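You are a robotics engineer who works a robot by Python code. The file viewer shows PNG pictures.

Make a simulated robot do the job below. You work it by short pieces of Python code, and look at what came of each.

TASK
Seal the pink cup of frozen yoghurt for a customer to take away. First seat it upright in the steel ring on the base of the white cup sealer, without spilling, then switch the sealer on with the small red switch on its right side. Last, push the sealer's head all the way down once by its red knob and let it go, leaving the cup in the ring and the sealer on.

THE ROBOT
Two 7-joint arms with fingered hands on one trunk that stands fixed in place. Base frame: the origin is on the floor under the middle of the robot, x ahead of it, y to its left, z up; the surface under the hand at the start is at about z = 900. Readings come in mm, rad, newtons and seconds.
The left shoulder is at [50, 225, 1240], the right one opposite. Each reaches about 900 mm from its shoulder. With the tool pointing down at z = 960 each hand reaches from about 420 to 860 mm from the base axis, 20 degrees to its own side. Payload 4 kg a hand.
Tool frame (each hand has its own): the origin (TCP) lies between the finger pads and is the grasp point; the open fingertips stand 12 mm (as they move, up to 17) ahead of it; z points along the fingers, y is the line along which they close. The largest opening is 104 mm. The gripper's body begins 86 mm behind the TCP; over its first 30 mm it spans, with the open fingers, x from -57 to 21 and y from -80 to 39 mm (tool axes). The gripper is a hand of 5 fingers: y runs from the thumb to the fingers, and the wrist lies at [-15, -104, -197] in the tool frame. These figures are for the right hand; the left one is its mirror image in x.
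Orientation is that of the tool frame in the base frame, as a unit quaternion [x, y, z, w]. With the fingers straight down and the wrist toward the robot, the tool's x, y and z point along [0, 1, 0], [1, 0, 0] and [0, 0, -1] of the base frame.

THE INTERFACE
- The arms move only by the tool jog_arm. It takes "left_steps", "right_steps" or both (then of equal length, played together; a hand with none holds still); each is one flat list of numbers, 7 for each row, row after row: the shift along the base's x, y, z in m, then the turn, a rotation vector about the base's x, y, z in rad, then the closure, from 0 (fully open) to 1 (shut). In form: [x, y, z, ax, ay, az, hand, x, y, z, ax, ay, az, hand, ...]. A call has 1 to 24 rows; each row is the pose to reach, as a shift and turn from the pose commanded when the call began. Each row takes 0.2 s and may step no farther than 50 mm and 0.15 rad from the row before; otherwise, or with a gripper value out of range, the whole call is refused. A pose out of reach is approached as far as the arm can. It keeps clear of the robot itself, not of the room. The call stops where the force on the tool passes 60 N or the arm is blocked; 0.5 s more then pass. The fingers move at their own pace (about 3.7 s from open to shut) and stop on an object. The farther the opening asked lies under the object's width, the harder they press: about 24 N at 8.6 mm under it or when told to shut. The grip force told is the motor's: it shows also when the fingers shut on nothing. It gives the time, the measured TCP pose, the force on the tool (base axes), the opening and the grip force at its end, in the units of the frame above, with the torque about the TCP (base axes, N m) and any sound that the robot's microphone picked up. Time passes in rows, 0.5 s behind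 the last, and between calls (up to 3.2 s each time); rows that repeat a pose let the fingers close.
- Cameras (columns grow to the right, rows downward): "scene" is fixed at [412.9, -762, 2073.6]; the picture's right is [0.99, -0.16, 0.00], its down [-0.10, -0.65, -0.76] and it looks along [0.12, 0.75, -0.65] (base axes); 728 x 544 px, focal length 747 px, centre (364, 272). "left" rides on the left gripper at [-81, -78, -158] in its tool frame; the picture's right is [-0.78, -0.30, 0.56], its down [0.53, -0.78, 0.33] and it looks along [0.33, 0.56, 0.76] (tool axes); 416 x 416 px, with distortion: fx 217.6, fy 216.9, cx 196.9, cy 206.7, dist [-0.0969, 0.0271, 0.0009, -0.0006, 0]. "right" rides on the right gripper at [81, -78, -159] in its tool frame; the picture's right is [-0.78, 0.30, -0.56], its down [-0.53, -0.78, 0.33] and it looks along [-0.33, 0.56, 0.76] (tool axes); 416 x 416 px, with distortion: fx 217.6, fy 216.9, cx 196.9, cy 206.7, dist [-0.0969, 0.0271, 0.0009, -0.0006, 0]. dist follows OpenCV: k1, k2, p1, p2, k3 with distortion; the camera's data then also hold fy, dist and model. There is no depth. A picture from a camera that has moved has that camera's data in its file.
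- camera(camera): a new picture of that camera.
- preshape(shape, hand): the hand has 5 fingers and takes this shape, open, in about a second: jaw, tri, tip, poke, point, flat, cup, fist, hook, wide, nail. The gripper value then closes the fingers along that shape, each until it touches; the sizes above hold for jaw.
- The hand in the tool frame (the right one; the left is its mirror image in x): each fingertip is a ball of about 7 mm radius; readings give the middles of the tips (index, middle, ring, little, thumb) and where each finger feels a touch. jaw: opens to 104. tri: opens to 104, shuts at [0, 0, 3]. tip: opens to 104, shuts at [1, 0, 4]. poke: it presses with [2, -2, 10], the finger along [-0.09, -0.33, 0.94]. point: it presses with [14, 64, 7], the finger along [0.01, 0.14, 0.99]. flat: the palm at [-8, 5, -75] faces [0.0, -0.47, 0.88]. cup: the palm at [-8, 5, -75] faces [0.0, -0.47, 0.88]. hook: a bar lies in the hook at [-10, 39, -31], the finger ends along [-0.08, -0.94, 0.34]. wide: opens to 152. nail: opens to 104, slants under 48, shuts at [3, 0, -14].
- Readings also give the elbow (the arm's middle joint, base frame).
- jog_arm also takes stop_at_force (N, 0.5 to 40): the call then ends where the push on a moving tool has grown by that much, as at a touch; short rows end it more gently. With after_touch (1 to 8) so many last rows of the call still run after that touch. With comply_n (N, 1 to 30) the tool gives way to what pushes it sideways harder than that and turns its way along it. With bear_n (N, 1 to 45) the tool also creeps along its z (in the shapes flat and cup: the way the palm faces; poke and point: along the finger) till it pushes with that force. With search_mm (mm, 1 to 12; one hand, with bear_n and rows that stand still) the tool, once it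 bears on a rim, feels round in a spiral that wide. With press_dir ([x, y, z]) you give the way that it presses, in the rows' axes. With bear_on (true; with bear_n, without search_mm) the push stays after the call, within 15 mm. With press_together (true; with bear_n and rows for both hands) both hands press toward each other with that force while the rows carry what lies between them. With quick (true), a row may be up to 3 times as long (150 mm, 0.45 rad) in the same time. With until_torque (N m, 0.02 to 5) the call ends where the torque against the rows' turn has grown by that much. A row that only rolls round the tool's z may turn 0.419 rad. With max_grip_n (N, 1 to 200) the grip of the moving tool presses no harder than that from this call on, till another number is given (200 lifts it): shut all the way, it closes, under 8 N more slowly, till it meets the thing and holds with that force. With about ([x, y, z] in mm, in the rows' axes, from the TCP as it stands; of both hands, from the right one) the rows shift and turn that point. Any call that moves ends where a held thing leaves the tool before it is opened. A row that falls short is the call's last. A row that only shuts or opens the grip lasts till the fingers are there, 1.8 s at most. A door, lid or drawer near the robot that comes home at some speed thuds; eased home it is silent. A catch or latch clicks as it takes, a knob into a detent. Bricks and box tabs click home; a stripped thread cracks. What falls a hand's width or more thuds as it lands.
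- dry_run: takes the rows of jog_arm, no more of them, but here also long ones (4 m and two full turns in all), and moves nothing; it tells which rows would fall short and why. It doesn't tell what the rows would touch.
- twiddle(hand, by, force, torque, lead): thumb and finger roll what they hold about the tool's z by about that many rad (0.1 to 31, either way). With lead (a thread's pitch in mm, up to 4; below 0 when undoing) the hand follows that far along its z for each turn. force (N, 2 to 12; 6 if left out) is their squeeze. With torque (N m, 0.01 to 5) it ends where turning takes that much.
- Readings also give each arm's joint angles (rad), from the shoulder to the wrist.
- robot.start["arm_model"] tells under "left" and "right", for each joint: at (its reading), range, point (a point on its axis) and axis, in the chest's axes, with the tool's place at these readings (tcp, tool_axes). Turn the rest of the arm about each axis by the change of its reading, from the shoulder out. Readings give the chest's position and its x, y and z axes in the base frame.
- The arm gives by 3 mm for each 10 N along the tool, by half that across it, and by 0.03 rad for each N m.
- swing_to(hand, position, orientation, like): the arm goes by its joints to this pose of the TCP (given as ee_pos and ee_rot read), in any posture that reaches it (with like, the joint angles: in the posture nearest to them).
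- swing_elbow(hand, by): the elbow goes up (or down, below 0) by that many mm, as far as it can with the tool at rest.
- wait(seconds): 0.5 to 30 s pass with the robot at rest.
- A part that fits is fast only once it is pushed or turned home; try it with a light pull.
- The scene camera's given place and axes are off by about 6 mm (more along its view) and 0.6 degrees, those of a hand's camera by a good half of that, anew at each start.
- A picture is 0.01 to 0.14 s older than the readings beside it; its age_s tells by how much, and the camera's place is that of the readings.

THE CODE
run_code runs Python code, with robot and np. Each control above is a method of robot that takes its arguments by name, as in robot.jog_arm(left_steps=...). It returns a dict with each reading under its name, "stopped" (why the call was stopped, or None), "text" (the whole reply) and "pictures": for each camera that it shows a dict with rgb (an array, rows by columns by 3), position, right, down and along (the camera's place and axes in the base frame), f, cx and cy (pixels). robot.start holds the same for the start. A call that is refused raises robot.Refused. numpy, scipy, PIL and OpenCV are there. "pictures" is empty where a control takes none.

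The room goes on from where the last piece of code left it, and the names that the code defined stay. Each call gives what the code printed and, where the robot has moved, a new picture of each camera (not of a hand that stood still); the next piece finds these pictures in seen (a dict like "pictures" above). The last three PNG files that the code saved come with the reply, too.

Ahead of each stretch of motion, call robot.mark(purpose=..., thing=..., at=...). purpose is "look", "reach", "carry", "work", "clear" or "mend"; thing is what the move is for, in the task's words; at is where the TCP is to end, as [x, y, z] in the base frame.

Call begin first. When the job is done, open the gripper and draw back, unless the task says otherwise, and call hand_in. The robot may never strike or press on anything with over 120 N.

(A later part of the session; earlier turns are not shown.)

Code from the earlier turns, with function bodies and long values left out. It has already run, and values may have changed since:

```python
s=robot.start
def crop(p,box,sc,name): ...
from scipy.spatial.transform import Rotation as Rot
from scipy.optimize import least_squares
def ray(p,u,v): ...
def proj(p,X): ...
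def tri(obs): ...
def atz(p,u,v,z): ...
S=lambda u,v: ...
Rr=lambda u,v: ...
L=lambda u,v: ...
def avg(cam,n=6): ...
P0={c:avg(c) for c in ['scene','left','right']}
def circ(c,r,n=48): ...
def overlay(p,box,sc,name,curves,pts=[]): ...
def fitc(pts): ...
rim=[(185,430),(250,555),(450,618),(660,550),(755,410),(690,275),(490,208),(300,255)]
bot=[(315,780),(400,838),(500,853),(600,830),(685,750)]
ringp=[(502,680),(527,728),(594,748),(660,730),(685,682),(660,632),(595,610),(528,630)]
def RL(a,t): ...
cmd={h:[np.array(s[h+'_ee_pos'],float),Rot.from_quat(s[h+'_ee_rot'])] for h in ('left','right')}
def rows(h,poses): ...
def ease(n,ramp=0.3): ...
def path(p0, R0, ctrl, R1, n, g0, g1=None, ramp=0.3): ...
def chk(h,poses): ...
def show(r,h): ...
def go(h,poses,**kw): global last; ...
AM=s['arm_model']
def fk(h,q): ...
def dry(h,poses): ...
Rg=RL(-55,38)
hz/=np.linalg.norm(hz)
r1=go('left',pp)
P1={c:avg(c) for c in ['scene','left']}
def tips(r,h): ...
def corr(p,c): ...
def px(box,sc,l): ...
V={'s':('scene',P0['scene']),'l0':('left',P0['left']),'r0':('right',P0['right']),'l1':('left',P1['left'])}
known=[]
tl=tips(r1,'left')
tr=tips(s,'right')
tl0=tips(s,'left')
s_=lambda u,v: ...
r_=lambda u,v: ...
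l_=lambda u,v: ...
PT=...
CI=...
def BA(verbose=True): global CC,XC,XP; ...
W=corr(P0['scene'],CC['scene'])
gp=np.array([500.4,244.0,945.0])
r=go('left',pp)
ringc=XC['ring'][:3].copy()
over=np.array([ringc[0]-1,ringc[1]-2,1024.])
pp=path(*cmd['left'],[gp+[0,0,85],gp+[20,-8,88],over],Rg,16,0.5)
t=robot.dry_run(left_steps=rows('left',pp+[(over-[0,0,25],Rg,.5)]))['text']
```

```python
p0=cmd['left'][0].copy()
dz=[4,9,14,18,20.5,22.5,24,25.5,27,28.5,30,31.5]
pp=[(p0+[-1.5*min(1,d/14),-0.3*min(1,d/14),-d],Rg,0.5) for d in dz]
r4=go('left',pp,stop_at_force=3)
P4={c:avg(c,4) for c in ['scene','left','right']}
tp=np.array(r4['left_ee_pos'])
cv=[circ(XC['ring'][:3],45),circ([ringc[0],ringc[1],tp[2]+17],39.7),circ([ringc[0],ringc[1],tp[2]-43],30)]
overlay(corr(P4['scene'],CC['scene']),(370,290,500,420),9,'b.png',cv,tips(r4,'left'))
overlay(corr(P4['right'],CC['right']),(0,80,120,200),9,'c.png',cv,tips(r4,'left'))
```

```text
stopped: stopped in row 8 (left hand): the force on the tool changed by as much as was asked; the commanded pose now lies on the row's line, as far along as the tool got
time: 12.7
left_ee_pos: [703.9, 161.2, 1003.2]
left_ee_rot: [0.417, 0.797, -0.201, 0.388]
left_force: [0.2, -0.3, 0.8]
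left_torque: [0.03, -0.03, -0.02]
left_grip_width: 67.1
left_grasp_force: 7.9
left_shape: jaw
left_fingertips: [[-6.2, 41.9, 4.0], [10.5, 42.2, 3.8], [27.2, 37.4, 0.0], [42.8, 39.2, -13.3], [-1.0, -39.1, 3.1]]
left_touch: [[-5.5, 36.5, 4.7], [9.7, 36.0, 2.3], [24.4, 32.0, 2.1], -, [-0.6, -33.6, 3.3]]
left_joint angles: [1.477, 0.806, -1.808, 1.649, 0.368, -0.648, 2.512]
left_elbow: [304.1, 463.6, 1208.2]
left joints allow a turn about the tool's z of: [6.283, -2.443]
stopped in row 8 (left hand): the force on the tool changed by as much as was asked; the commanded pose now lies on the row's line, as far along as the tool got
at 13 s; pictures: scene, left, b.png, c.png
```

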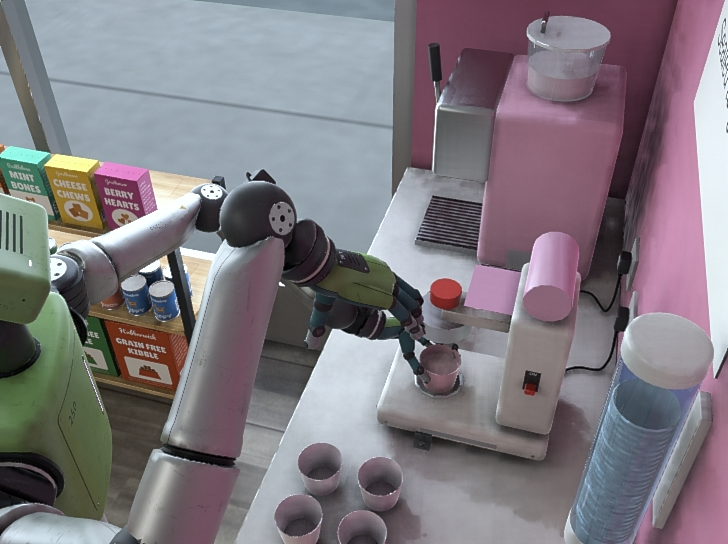

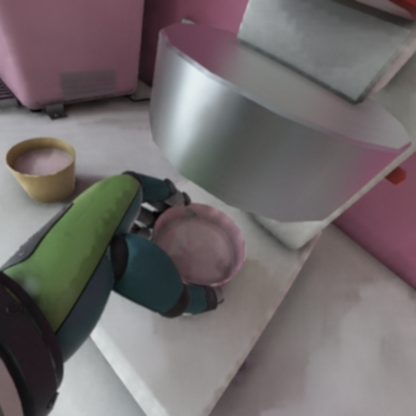

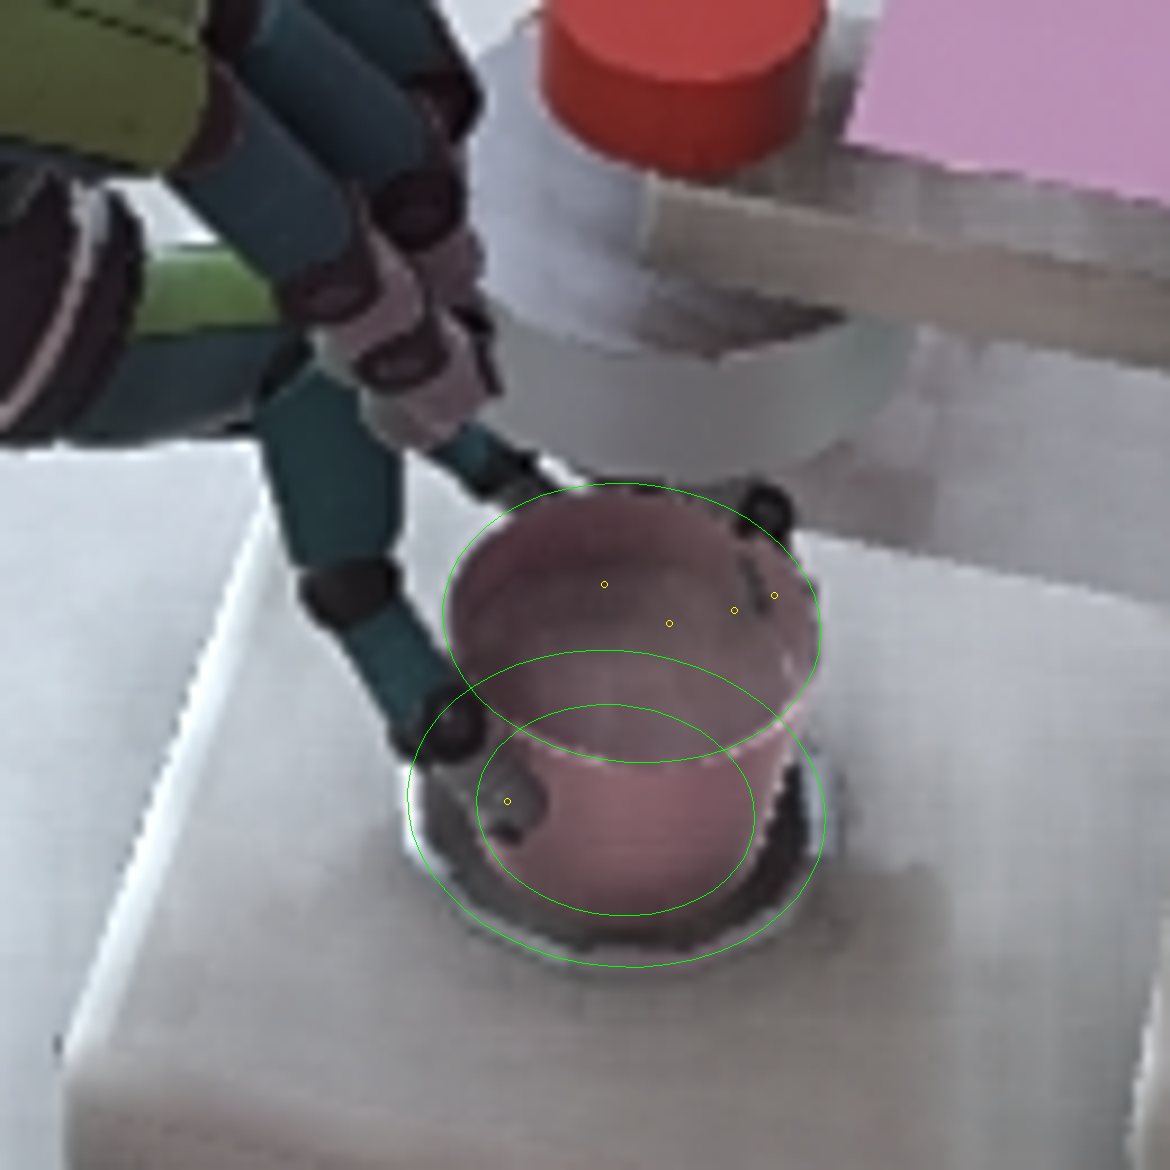

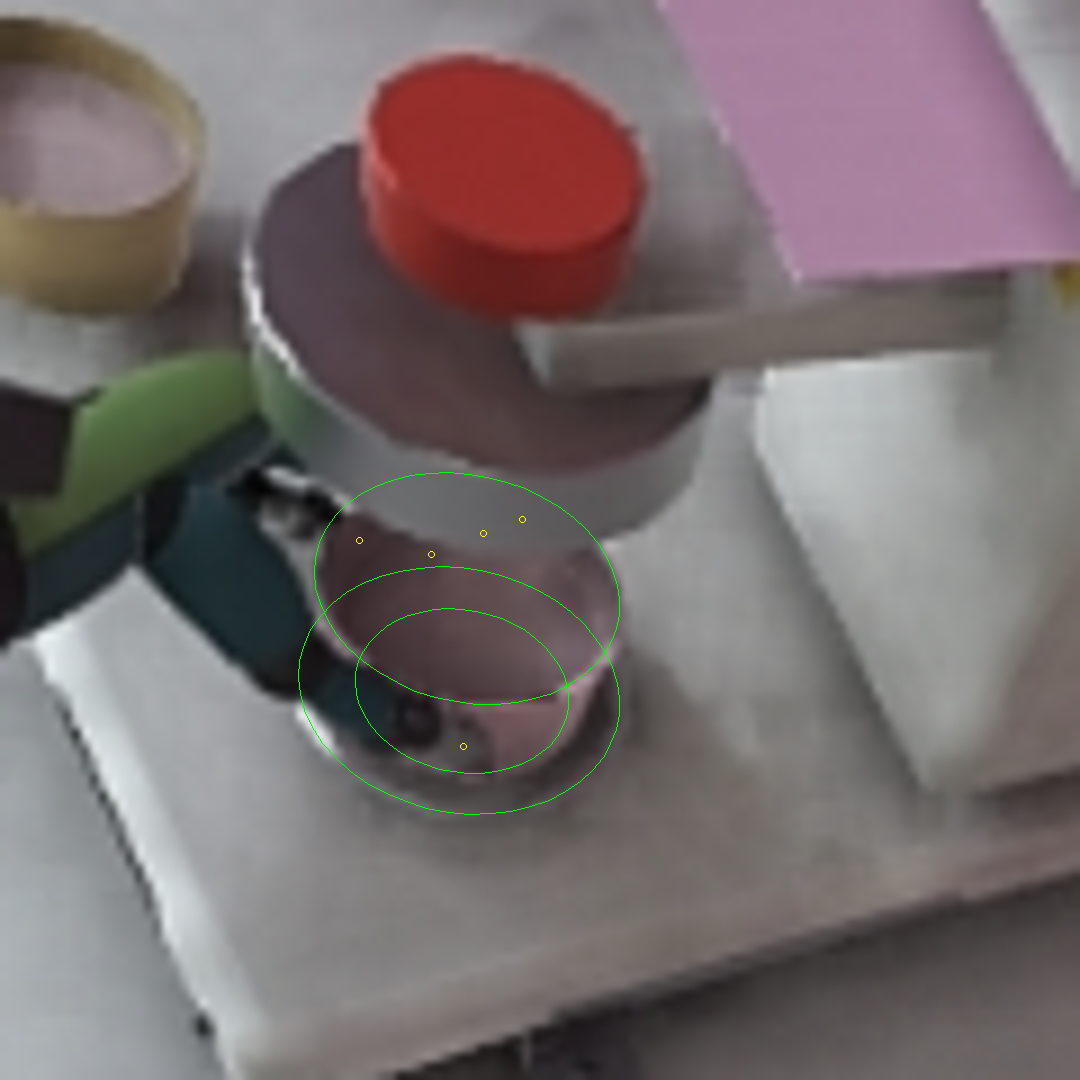

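```python
p0=cmd['left'][0].copy()
end=p0-150*hz+[-15,0,75]
robot.mark(purpose='clear',thing='pink cup of frozen yoghurt',at=[float(x) for x in end])
r=go('left',[(p0,cmd['left'][1],0.0)])
if r['left_grip_width']>95:
    pp=path(*cmd['left'],[p0-90*hz+[0,0,20],end],cmd['left'][1],9,0.0)
    print(chk('left',pp))
    r5=go('left',pp)
P5={c:avg(c,4) for c in ['scene','left','right']}
cv=[circ(XC['ring'][:3],45),circ([ringc[0],ringc[1],1020],39.7),circ([ringc[0],ringc[1],960],30)]
overlay(corr(P5['left'],CC['left']),(150,0,416,330),4,'a.png',cv)
overlay(corr(P5['scene'],CC['scene']),(370,290,500,420),9,'b.png',cv)
```

```text
stopped: None
time: 14.4
left_ee_pos: [703.8, 161.2, 1003.0]
left_ee_rot: [0.416, 0.797, -0.202, 0.389]
left_force: [0.7, 0.2, -0.3]
left_mean force: [-0.04, -0.2, 0.07]
left_torque: [0.03, 0.0, -0.02]
left_grip_width: 97.4
left_grasp_force: 0.0
left_shape: jaw
left_fingertips: [[-6.2, 57.8, 3.4], [11.4, 58.8, 4.1], [26.9, 60.2, 1.0], [42.9, 57.1, -19.6], [-0.7, -58.4, 1.5]]
left_joint angles: [1.477, 0.806, -1.808, 1.649, 0.368, -0.646, 2.513]
left_elbow: [304.1, 463.6, 1208.2]
left joints allow a turn about the tool's z of: [6.283, -2.443]
(np.float64(28.032969202894666), 0.0)
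stopped: None
time: 16.9
left_ee_pos: [603.5, 285.2, 1078.3]
left_ee_rot: [0.416, 0.797, -0.202, 0.389]
left_force: [-0.2, -0.9, 0.0]
left_torque: [0.02, -0.01, 0.01]
left_grip_width: 97.5
left_grasp_force: 0.0
left_shape: jaw
left_fingertips: [[-6.2, 57.8, 3.4], [11.4, 58.8, 4.1], [26.9, 60.2, 1.0], [42.9, 57.1, -19.6], [-0.7, -58.4, 1.5]]
left_joint angles: [1.698, 1.292, -1.878, 2.004, 0.632, -0.581, 2.203]
left_elbow: [163.8, 558.4, 1250.5]
left joints allow a turn about the tool's z of: [0.698, -2.618]
at 21 s; pictures: scene, left, a.png, b.png
```

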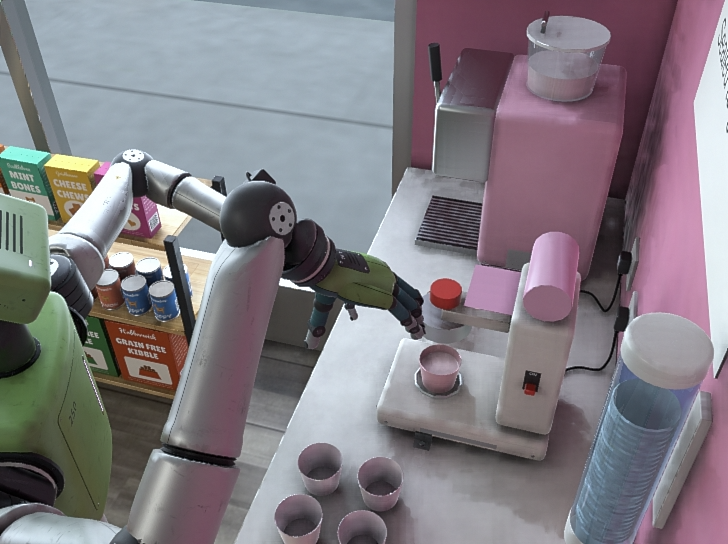

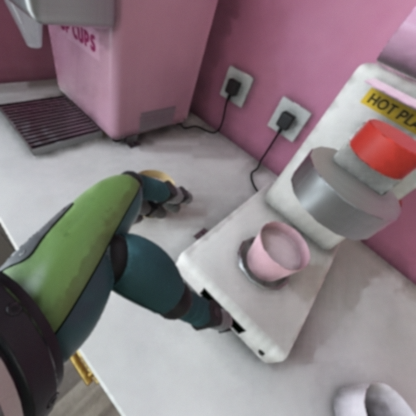

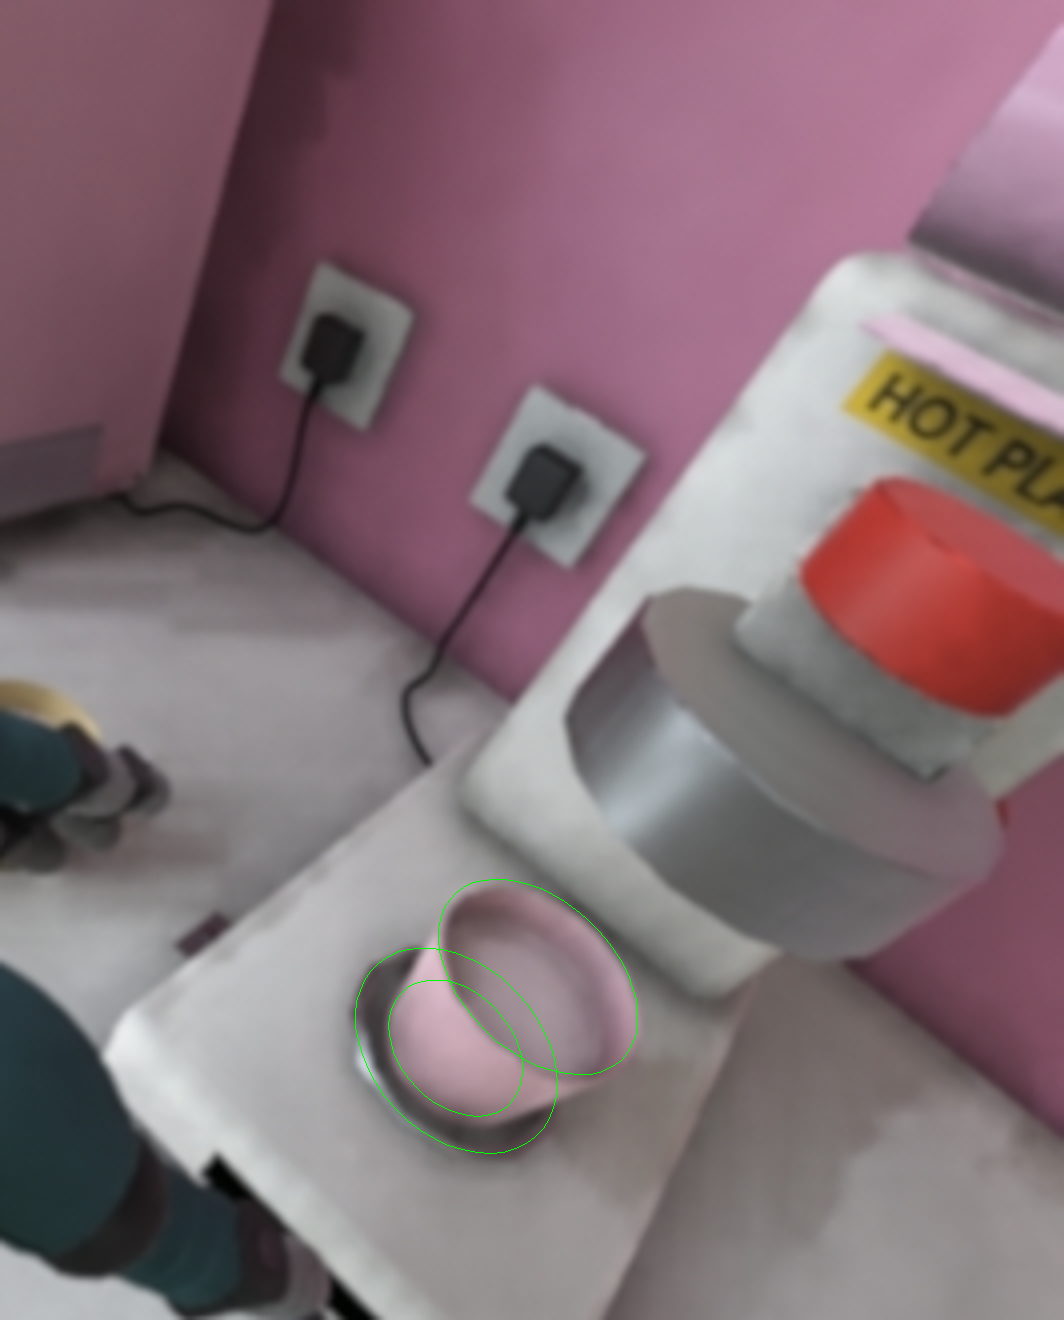

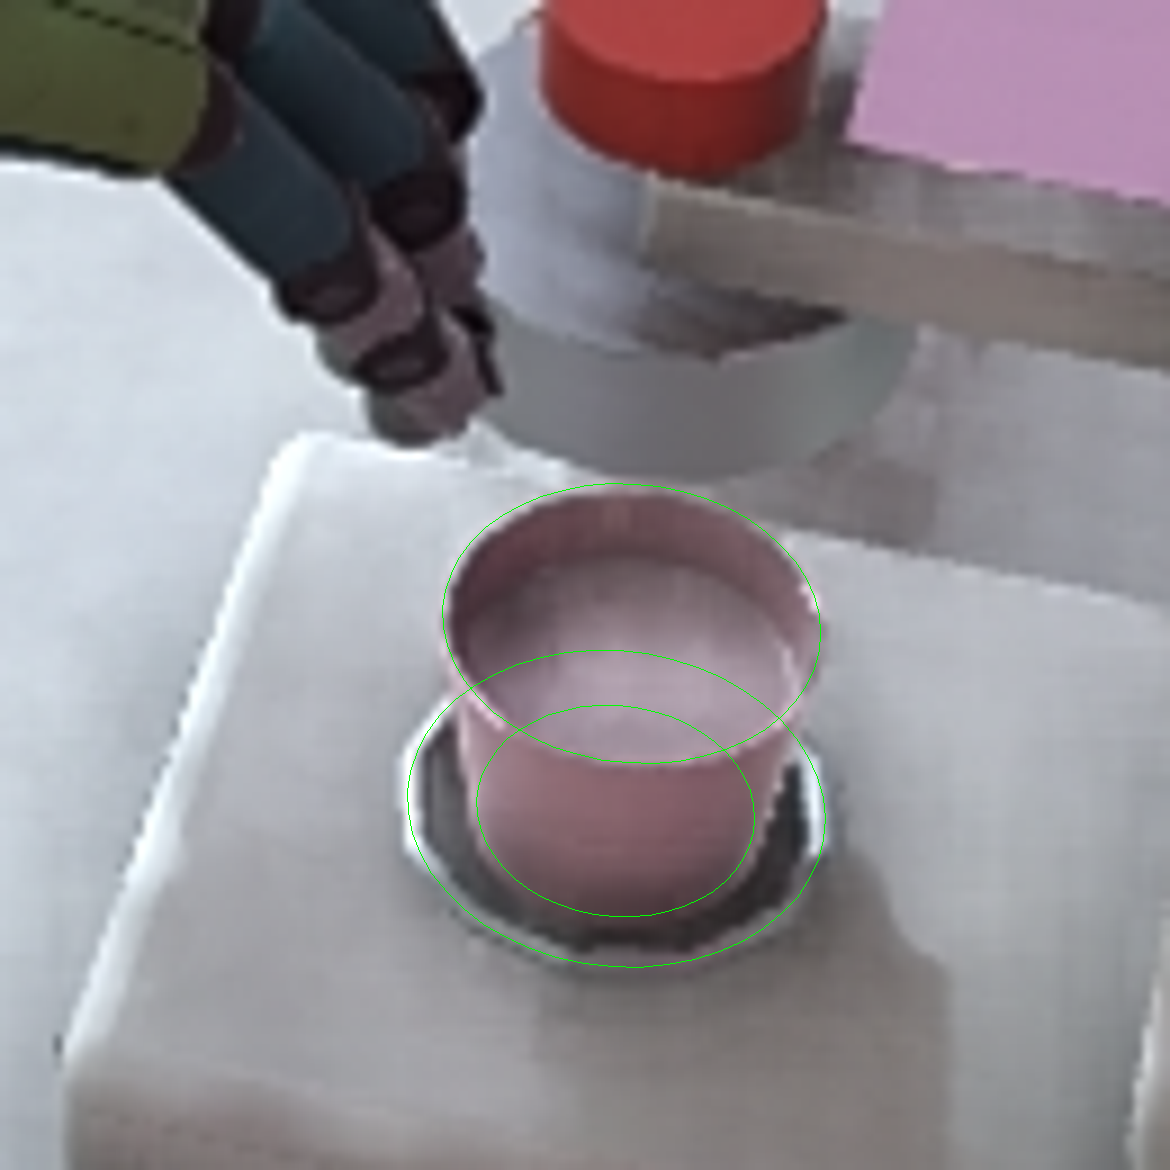

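```python
Ws=corr(P5['scene'],CC['scene']); Wr=corr(P5['right'],CC['right'])
print('disp top',tri([(Ws,668,343),(Wr,383,156)]))
az=np.radians(-26.1); b=np.array([np.cos(az),np.sin(az),0]); n=np.array([b[1],-b[0],0]); up=np.array([0,0,1.])
pc=(XP['p2']+XP['p3'])/2; print(pc,b,n)
def loc(X): return np.array([(X-pc)@b,(X-pc)@n,(X-pc)[2]])
def glob(l): return pc+l[0]*b+l[1]*n+l[2]*up
def onb(p,u,v,bb):
    o,d=ray(p,u,v); return loc(o+d*(bb-(o-pc)@b)/(d@b))
def box(l0,l1):
    cs=[];import itertools
    for ax in range(3):
        for i,j in itertools.product((0,1),(0,1)):
            o=[k for k in range(3) if k!=ax]; A=list(l0);B=list(l1)
            for k,m in zip(o,(i,j)): A[k]=B[k]=(l0,l1)[m][k]
            cs.append(np.array([glob(A),glob(B)]))
    return cs
cv=box((-13,0,-24),(13,0,24))+box((-8,0,-16),(8,16,-4))
overlay(corr(P4['left'],CC['left']),(372,154,416,198),20,'a.png',cv)
overlay(Ws,(505,355,560,410),16,'b.png',cv)
overlay(Wr,(112,128,152,168),22,'c.png',cv)
print('wall',atz(Wr,143,148,900),atz(Wr,256,415,900))
print('table end',atz(Wr,52,408,900),atz(Wr,160,318,900),'ybowl',atz(Wr,78,344,950))
```

```text
disp top (array([ 779.624, -318.55 , 1546.49 ]), array([0.696, 0.696]))
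[ 824.207   17.248 1100.138] [ 0.898 -0.44   0.   ] [-0.44  -0.898  0.   ]
wall [1009.446   11.324  900.   ] [ 414.45  -917.385  900.   ]
table end [ 233.126 -252.014  900.   ] [ 526.794 -392.172  900.   ] ybowl [ 367.023 -208.301  950.   ]
at 21 s; pictures: a.png, b.png, c.png
```

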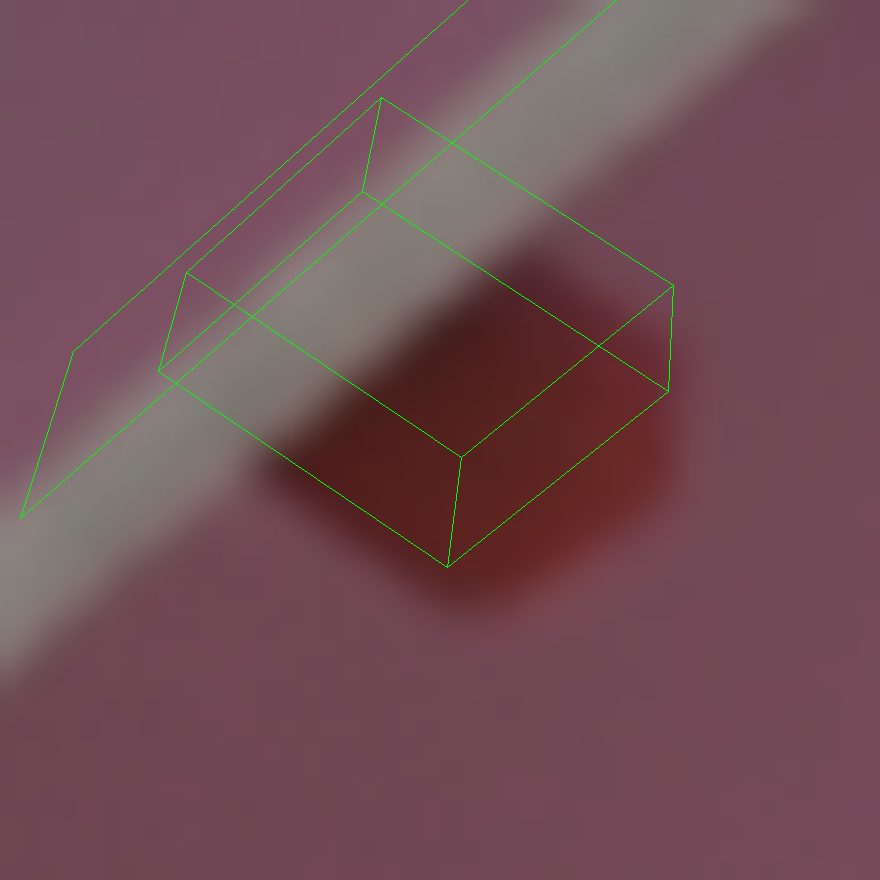

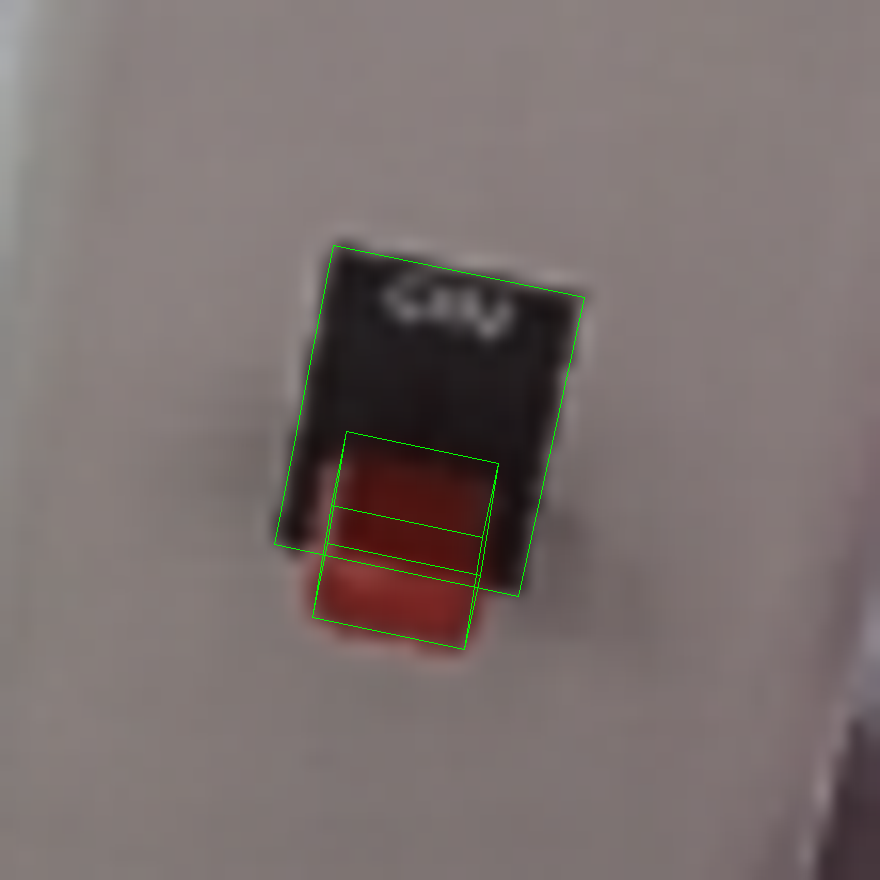

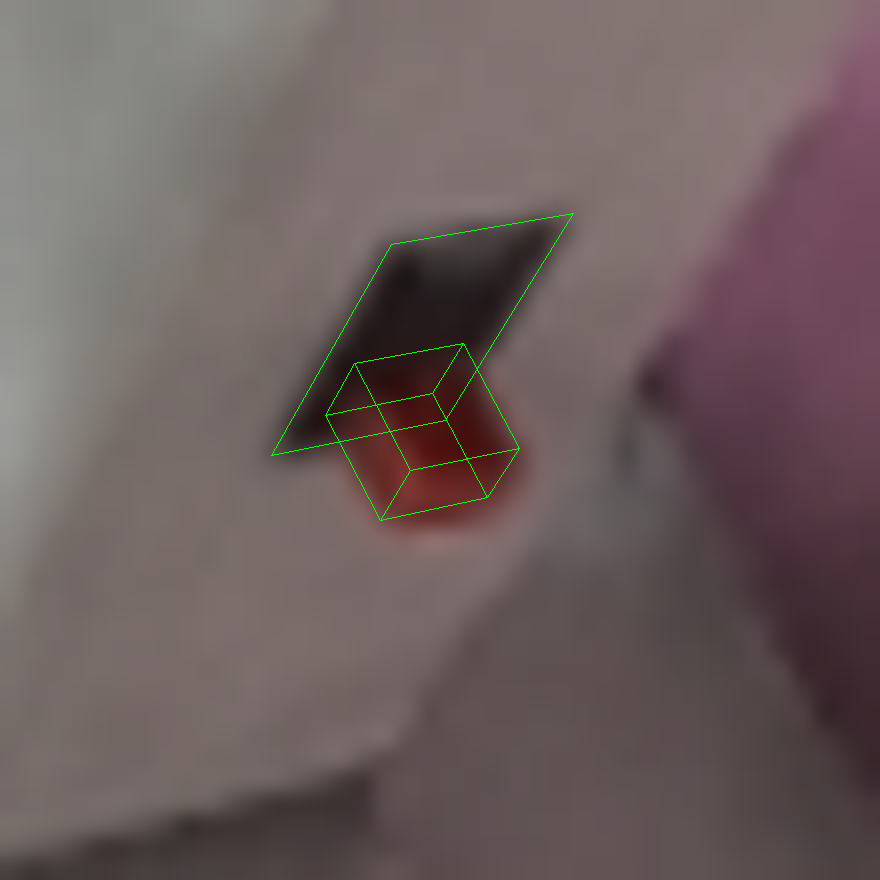

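```python
def RR(a,t): return RL(a,t)*Rot.from_rotvec([0,0,np.pi])
fd=np.array([-0.09,-0.33,0.94]); ball=np.array([2,-2,10])-7*fd
for a,t in ((52,6),(52,15),(62,10)):
    Rs=RR(a,t)
    tc=lambda l: glob(l)-Rs.apply(ball)
    pre=tc((0,55,-34))
    pp=path(*cmd['right'],[pre+n*90+[-40,0,60],pre],Rs,18,0)
    print(a,t,pre,Rs.apply(fd),chk('right',pp))
    dry('right',pp+[(tc((0,11,-34)),Rs,0),(tc((0,11,0)),Rs,0)])
```

```text
52 6 [ 797.502  -34.85  1063.88 ] [ 0.31   0.932 -0.188] (np.float64(39.235266148003866), 0.12951530173025874)
right hand would fall short: row 19, 20 (row 19: the arm would meet the robot's body; short by 38.0 mm and 0.0 rad; another posture of the arm reaches the last pose)
right fingertips at the last pose, as now bent (base frame): [[865.0, -28.0, 1104.0], [865.0, -29.0, 1087.0], [861.0, -34.0, 1070.0], [847.0, -49.0, 1057.0], [771.0, 43.0, 1098.0]]
52 15 [ 797.313  -35.093 1064.483] [ 0.285  0.9   -0.33 ] (np.float64(39.18554160094637), 0.11916519932402957)
right hand would fall short: row 15, 16, 17, 18, 19, 20 (row 15: joint 5 at its end (1 is at the shoulder); short by 19.0 mm and 0.07 rad; another posture of the arm reaches the last pose)
right fingertips at the last pose, as now bent (base frame): [[865.0, -28.0, 1104.0], [864.0, -31.0, 1087.0], [858.0, -38.0, 1072.0], [843.0, -54.0, 1062.0], [771.0, 42.0, 1098.0]]
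62 10 [ 797.941  -35.375 1064.142] [ 0.136  0.958 -0.252] (np.float64(39.23150453939184), 0.11954966201631602)
every row is in reach
right fingertips at the last pose, as now bent (base frame): [[870.0, -20.0, 1104.0], [870.0, -22.0, 1087.0], [867.0, -28.0, 1071.0], [855.0, -46.0, 1059.0], [766.0, 34.0, 1098.0]]
at 24 s; pictures: scene
```

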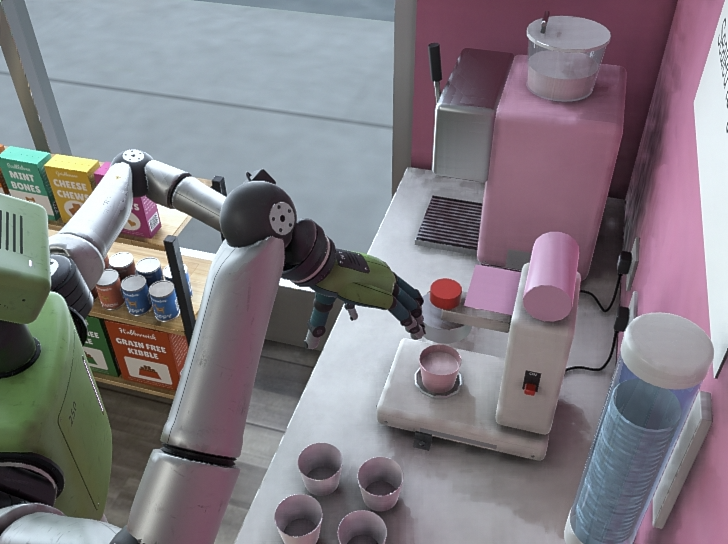

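```python
def ik(h,p,R,q0,ez):
    def f(q):
        a,B,pts=fk(h,q); return np.r_[(a-p),300*(B*R.inv()).as_rotvec(),0.3*(pts[3][2]-ez),0.5*(q-q0)]
    o=least_squares(f,q0); return o.x,fk(h,o.x)[2],np.linalg.norm(o.fun[:6])
for a,t in ((62,10),(70,10),(76,8)):
    Rs=RR(a,t); tc=lambda l: glob(l)-Rs.apply(ball); pre=tc((0,55,-34))
    pp=path(*cmd['right'],[pre+n*90+[-40,0,60],pre],Rs,18,0)
    for ez in (1250,1200,1150,1100,1060):
        q=np.array(AM['right']['at'])
        for i,(p,R,g) in enumerate(pp+[(tc((0,11,-20)),Rs,0)]):
            q,pts,e=ik('right',p,R,q,1438+(ez-1438)*min(1,(1441-p[2])/(1441-1080)))
        print(a,t,ez,q.round(2),pts[3].round(),pts[5].round(),round(e,1))
    print(robot.dry_run(right_steps=rows('right',pp+[(tc((0,11,-34)),Rs,0),(tc((0,11,0)),Rs,0)]))['text'].split('\n')[0])
```

```text
62 10 1250 [ 1.64  0.24 -2.22  1.05 -3.67  0.44  0.92] [ 394. -291. 1250.] [ 633. -121. 1098.] 0.0
62 10 1200 [ 1.47  0.32 -1.85  1.05 -3.58  0.35  0.47] [ 386. -316. 1200.] [ 633. -121. 1098.] 0.0
62 10 1150 [ 1.3   0.33 -1.5   1.05 -3.36  0.29 -0.06] [ 375. -321. 1150.] [ 633. -121. 1098.] 0.0
62 10 1100 [ 1.12  0.29 -1.14  1.05 -3.03  0.28 -0.72] [ 360. -308. 1100.] [ 633. -121. 1098.] 0.0
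62 10 1060 [ 0.98  0.2  -0.81  1.05 -2.77  0.32 -1.29] [ 346. -280. 1060.] [ 633. -121. 1098.] 0.0
every row is in reach
70 10 1250 [ 1.64  0.22 -2.3   0.94 -4.21  0.37  1.48] [ 395. -286. 1250.] [ 652. -145. 1098.] 0.0
70 10 1200 [ 1.47  0.31 -1.87  0.94 -4.28  0.19  1.16] [ 387. -314. 1200.] [ 652. -145. 1098.] 0.0
70 10 1150 [ 1.3   0.33 -1.47  0.94 -3.51  0.05  0.06] [ 376. -319. 1150.] [ 652. -145. 1098.] 0.0
70 10 1100 [ 1.12  0.27 -1.06  0.94 -2.02  0.17 -1.8 ] [ 362. -303. 1100.] [ 652. -145. 1098.] 0.0
70 10 1060 [ 0.98  0.16 -0.67  0.94 -2.05  0.34 -2.14] [ 348. -268. 1060.] [ 652. -145. 1098.] 0.0
every row is in reach
76 8 1250 [ 1.65  0.15 -2.48  0.82 -1.39 -0.5  -1.17] [ 398. -265. 1250.] [ 669. -163. 1091.] 0.0
76 8 1200 [ 1.47  0.27 -1.94  0.82  1.21  0.28 -4.26] [ 390. -301. 1200.] [ 669. -162. 1091.] 0.0
76 8 1150 [ 1.3   0.3  -1.48  0.82  0.16  0.16 -3.61] [ 378. -308. 1150.] [ 669. -162. 1091.] 0.0
76 8 1100 [ 1.12  0.24 -0.99  0.82 -1.11  0.26 -2.75] [ 365. -291. 1100.] [ 669. -163. 1091.] 0.0
76 8 1060 [ 0.98  0.08 -0.46  0.82 -1.71  0.47 -2.65] [ 350. -244. 1060.] [ 669. -163. 1091.] 0.0
every row is in reach
at 28 s; pictures: scene
```

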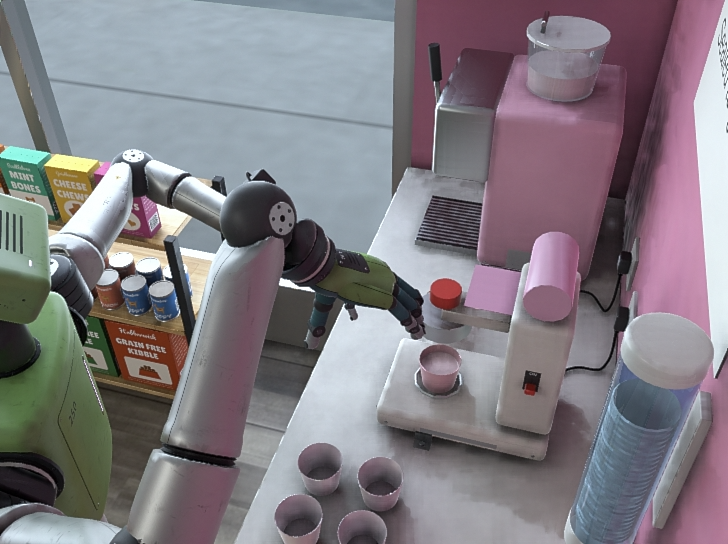

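```python
fd=np.array([0.01,0.14,0.99]); ball=np.array([14,64,7])-7*fd
for a,t in ((88,10),):
    Rs=RR(a,t); tc=lambda l: glob(l)-Rs.apply(ball); pre=tc((0,55,-34))
    pp=path(*cmd['right'],[pre+n*70+[-30,0,50],pre],Rs,16,0)
    print(pre,chk('right',pp))
    for ez in (1250,1200,1150,1100):
        q=np.array(AM['right']['at'])
        for i,(p,R,g) in enumerate(pp+[(tc((0,11,-20)),Rs,0)]):
            q,pts,e=ik('right',p,R,q,1438+(ez-1438)*min(1,(1441-p[2])/(1441-1080)))
        print(a,t,ez,q.round(2),pts[3].round(),pts[5].round(),round(e,1))
    print(robot.dry_run(right_steps=rows('right',pp+[(tc((0,11,-34)),Rs,0),(tc((0,11,0)),Rs,0)]))['text'].split('\n')[0])
```

```text
[ 736.942  -32.431 1052.432] (np.float64(41.989878389432945), 0.12539908789462678)
88 10 1250 [ 1.64  0.3  -2.32  1.    1.32  0.53 -4.19] [ 389. -315. 1250.] [ 645. -186. 1086.] 0.0
88 10 1200 [ 1.47  0.4  -1.9   1.    0.76  0.36 -3.95] [ 378. -343. 1200.] [ 645. -186. 1086.] 0.0
88 10 1150 [ 1.29  0.42 -1.51  1.   -0.06  0.29 -3.42] [ 365. -350. 1150.] [ 645. -186. 1086.] 0.0
88 10 1100 [ 1.11  0.38 -1.11  1.   -0.86  0.38 -2.92] [ 351. -337. 1100.] [ 645. -186. 1086.] 0.0
every row is in reach
at 30 s; pictures: scene
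```

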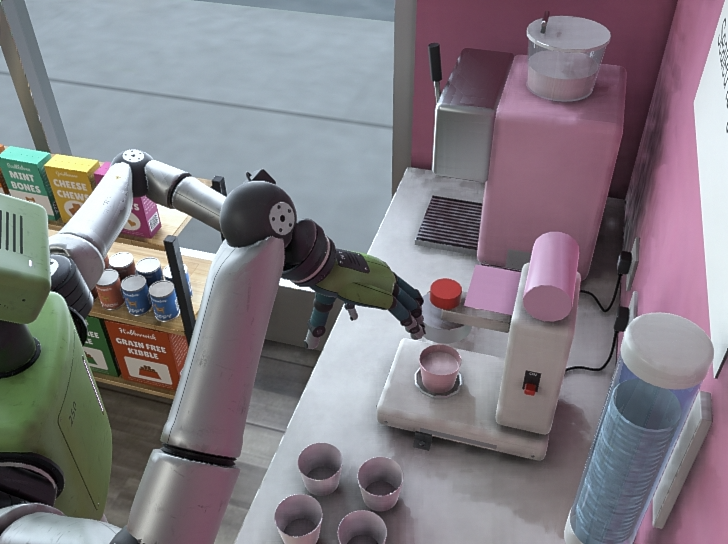

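```python
for a,t,ro in ((82,5,45),(82,5,60),(78,0,75),(70,0,90)):
    Rs=RR(a,t)*Rot.from_rotvec([0,0,np.radians(ro)]); tc=lambda l: glob(l)-Rs.apply(ball); pre=tc((0,55,-34))
    pp=path(*cmd['right'],[pre+n*70+[-30,0,50],pre],Rs,18,0)
    print(pre,Rs.apply(fd),chk('right',pp))
    for ez in (1320,1260,1200):
        q=np.array(AM['right']['at'])
        for i,(p,R,g) in enumerate(pp+[(tc((0,11,-20)),Rs,0)]):
            q,pts,e=ik('right',p,R,q,1438+(ez-1438)*min(1,(1441-p[2])/(1441-pre[2]-15)))
        print(a,t,ro,ez,q.round(2),pts[3].round(),pts[5].round(),round(e,1))
```

```text
[ 746.539  -21.644 1100.724] [ 0.241  0.954 -0.178] (np.float64(34.70267637724526), 0.13981910553977758)
82 5 45 1320 [ 1.85  0.25 -2.36  1.04  0.31  0.36 -2.36] [ 383. -299. 1320.] [ 656. -160. 1195.] 0.0
82 5 45 1260 [ 1.65  0.37 -1.89  1.03 -0.67  0.41 -1.73] [ 383. -334. 1260.] [ 656. -160. 1195.] 0.0
82 5 45 1200 [ 1.44  0.39 -1.46  1.03 -1.24  0.58 -1.48] [ 379. -340. 1200.] [ 656. -160. 1195.] 0.0
[ 757.428  -22.039 1113.575] [ 0.214  0.956 -0.202] (np.float64(34.374570029784195), 0.15066373194756177)
82 5 60 1320 [ 1.85  0.17 -2.41  0.82  0.15  0.65 -1.92] [ 388. -271. 1320.] [ 686. -161. 1227.] 0.0
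82 5 60 1260 [ 1.64  0.29 -1.81  0.82 -0.69  0.71 -1.55] [ 391. -306. 1260.] [ 686. -161. 1227.] 0.0
82 5 60 1200 [ 1.44  0.28 -1.27  0.82 -1.28  0.89 -1.39] [ 389. -304. 1200.] [ 686. -161. 1227.] 0.0
[ 770.88   -26.024 1123.405] [ 0.251  0.959 -0.133] (np.float64(34.32997939319713), 0.16997060957115911)
78 0 75 1320 [ 1.86 -0.05 -3.03  0.61  0.93  0.97 -1.88] [ 391. -205. 1320.] [ 708. -171. 1234.] 0.1
78 0 75 1260 [ 1.64  0.2  -1.86  0.61 -0.47  0.89 -1.45] [ 396. -276. 1260.] [ 709. -171. 1234.] 0.0
78 0 75 1200 [ 1.43  0.18 -1.1   0.61 -1.29  1.07 -1.28] [ 395. -271. 1200.] [ 709. -171. 1234.] 0.0
[ 786.896  -27.445 1129.158] [ 0.348  0.927 -0.14 ] (np.float64(34.75576264901098), 0.18982049724134334)
70 0 90 1320 [ 1.81 -0.08 -3.12  0.47  0.95  1.08 -1.49] [ 394. -196. 1303.] [ 718. -168. 1248.] 5.2
70 0 90 1260 [ 1.65  0.06 -2.02  0.34 -0.27  1.07 -1.24] [ 400. -229. 1260.] [ 725. -168. 1248.] 0.0
70 0 90 1200 [ 1.41 -0.07 -0.08  0.36 -2.24  1.35 -1.14] [ 398. -199. 1202.] [ 724. -168. 1247.] 0.9
at 30 s; pictures: none, as the robot has not moved
```

```python
Rs=RR(84,2)*Rot.from_rotvec([0,0,np.radians(52)]); tc=lambda l: glob(l)-Rs.apply(ball); pre=tc((0,45,-34))
pp=path(*cmd['right'],[pre+n*70+[-30,0,50],pre],Rs,19,0)
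print(pre,Rs.apply(fd),chk('right',pp))
t=robot.dry_run(right_steps=rows('right',pp+[(tc((0,11,-34)),Rs,0),(tc((0,11,0)),Rs,0)]))['text']; print(t)
if t.startswith('every') and chk('right',pp)[1]<0.15:
    robot.mark(purpose='reach',thing='small red switch',at=[float(x) for x in tc((0,11,-34))])
    r=robot.preshape(shape='point',hand='right'); show(r,'right')
    r6=go('right',pp)
    P6={c:avg(c,4) for c in ['scene','right']}
    cv=box((-13,0,-24),(13,0,24))+box((-8,0,-18),(8,17,-6))
    overlay(corr(P6['right'],CC['right']),(110,90,290,270),7,'a.png',cv,tips(r6,'right'))
    overlay(corr(P6['scene'],CC['scene']),(470,340,580,450),10,'b.png',cv,tips(r6,'right'))
    print(loc(tips(r6,'right')[0]))
```

```text
[ 755.049  -16.604 1107.2  ] [ 0.197  0.971 -0.139] (np.float64(32.98061934716582), 0.1387321714175287)
every row is in reach
right fingertips at the last pose, as now bent (base frame): [[810.0, 11.0, 1099.0], [797.0, 13.0, 1088.0], [784.0, 10.0, 1078.0], [769.0, -7.0, 1071.0], [734.0, 21.0, 1188.0]]
time: 34.3
right_ee_pos: [507.0, -145.9, 1441.4]
right_ee_rot: [0.655, 0.755, 0.0, 0.0]
right_force: [-0.4, 0.0, -0.2]
right_torque: [0.0, -0.02, -0.01]
right_grip_width: 0.0
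right_grasp_force: 0.0
right_shape: point
right_fingertips: [[13.1, 61.0, 1.7], [-9.8, -7.6, -51.9], [-24.6, -9.7, -59.0], [-37.7, -11.6, -62.1], [18.2, 33.6, -26.8]]
right_joint angles: [2.262, 0.59, -1.333, 1.445, -1.506, 1.775, -2.379]
right_elbow: [281.2, -403.9, 1437.1]
stopped: None
time: 38.7
right_ee_pos: [754.6, -15.6, 1106.9]
right_ee_rot: [0.692, 0.197, 0.26, -0.644]
right_force: [-0.3, -0.9, -0.7]
right_torque: [0.01, -0.01, 0.01]
right_grip_width: 96.0
right_grasp_force: 0.1
right_shape: point
right_fingertips: [[14.3, 63.3, -0.1], [-10.6, -6.9, -57.2], [-25.6, -9.5, -63.2], [-36.4, -10.2, -66.9], [16.9, 31.5, -27.2]]
right_joint angles: [1.326, 0.438, -1.241, 1.035, -1.26, 0.752, -1.518]
right_elbow: [368.9, -357.4, 1168.5]
right joints allow a turn about the tool's z of: [0.698, -1.047]
[ -0.401  44.425 -34.395]
at 42 s; pictures: scene, right, a.png, b.png
```

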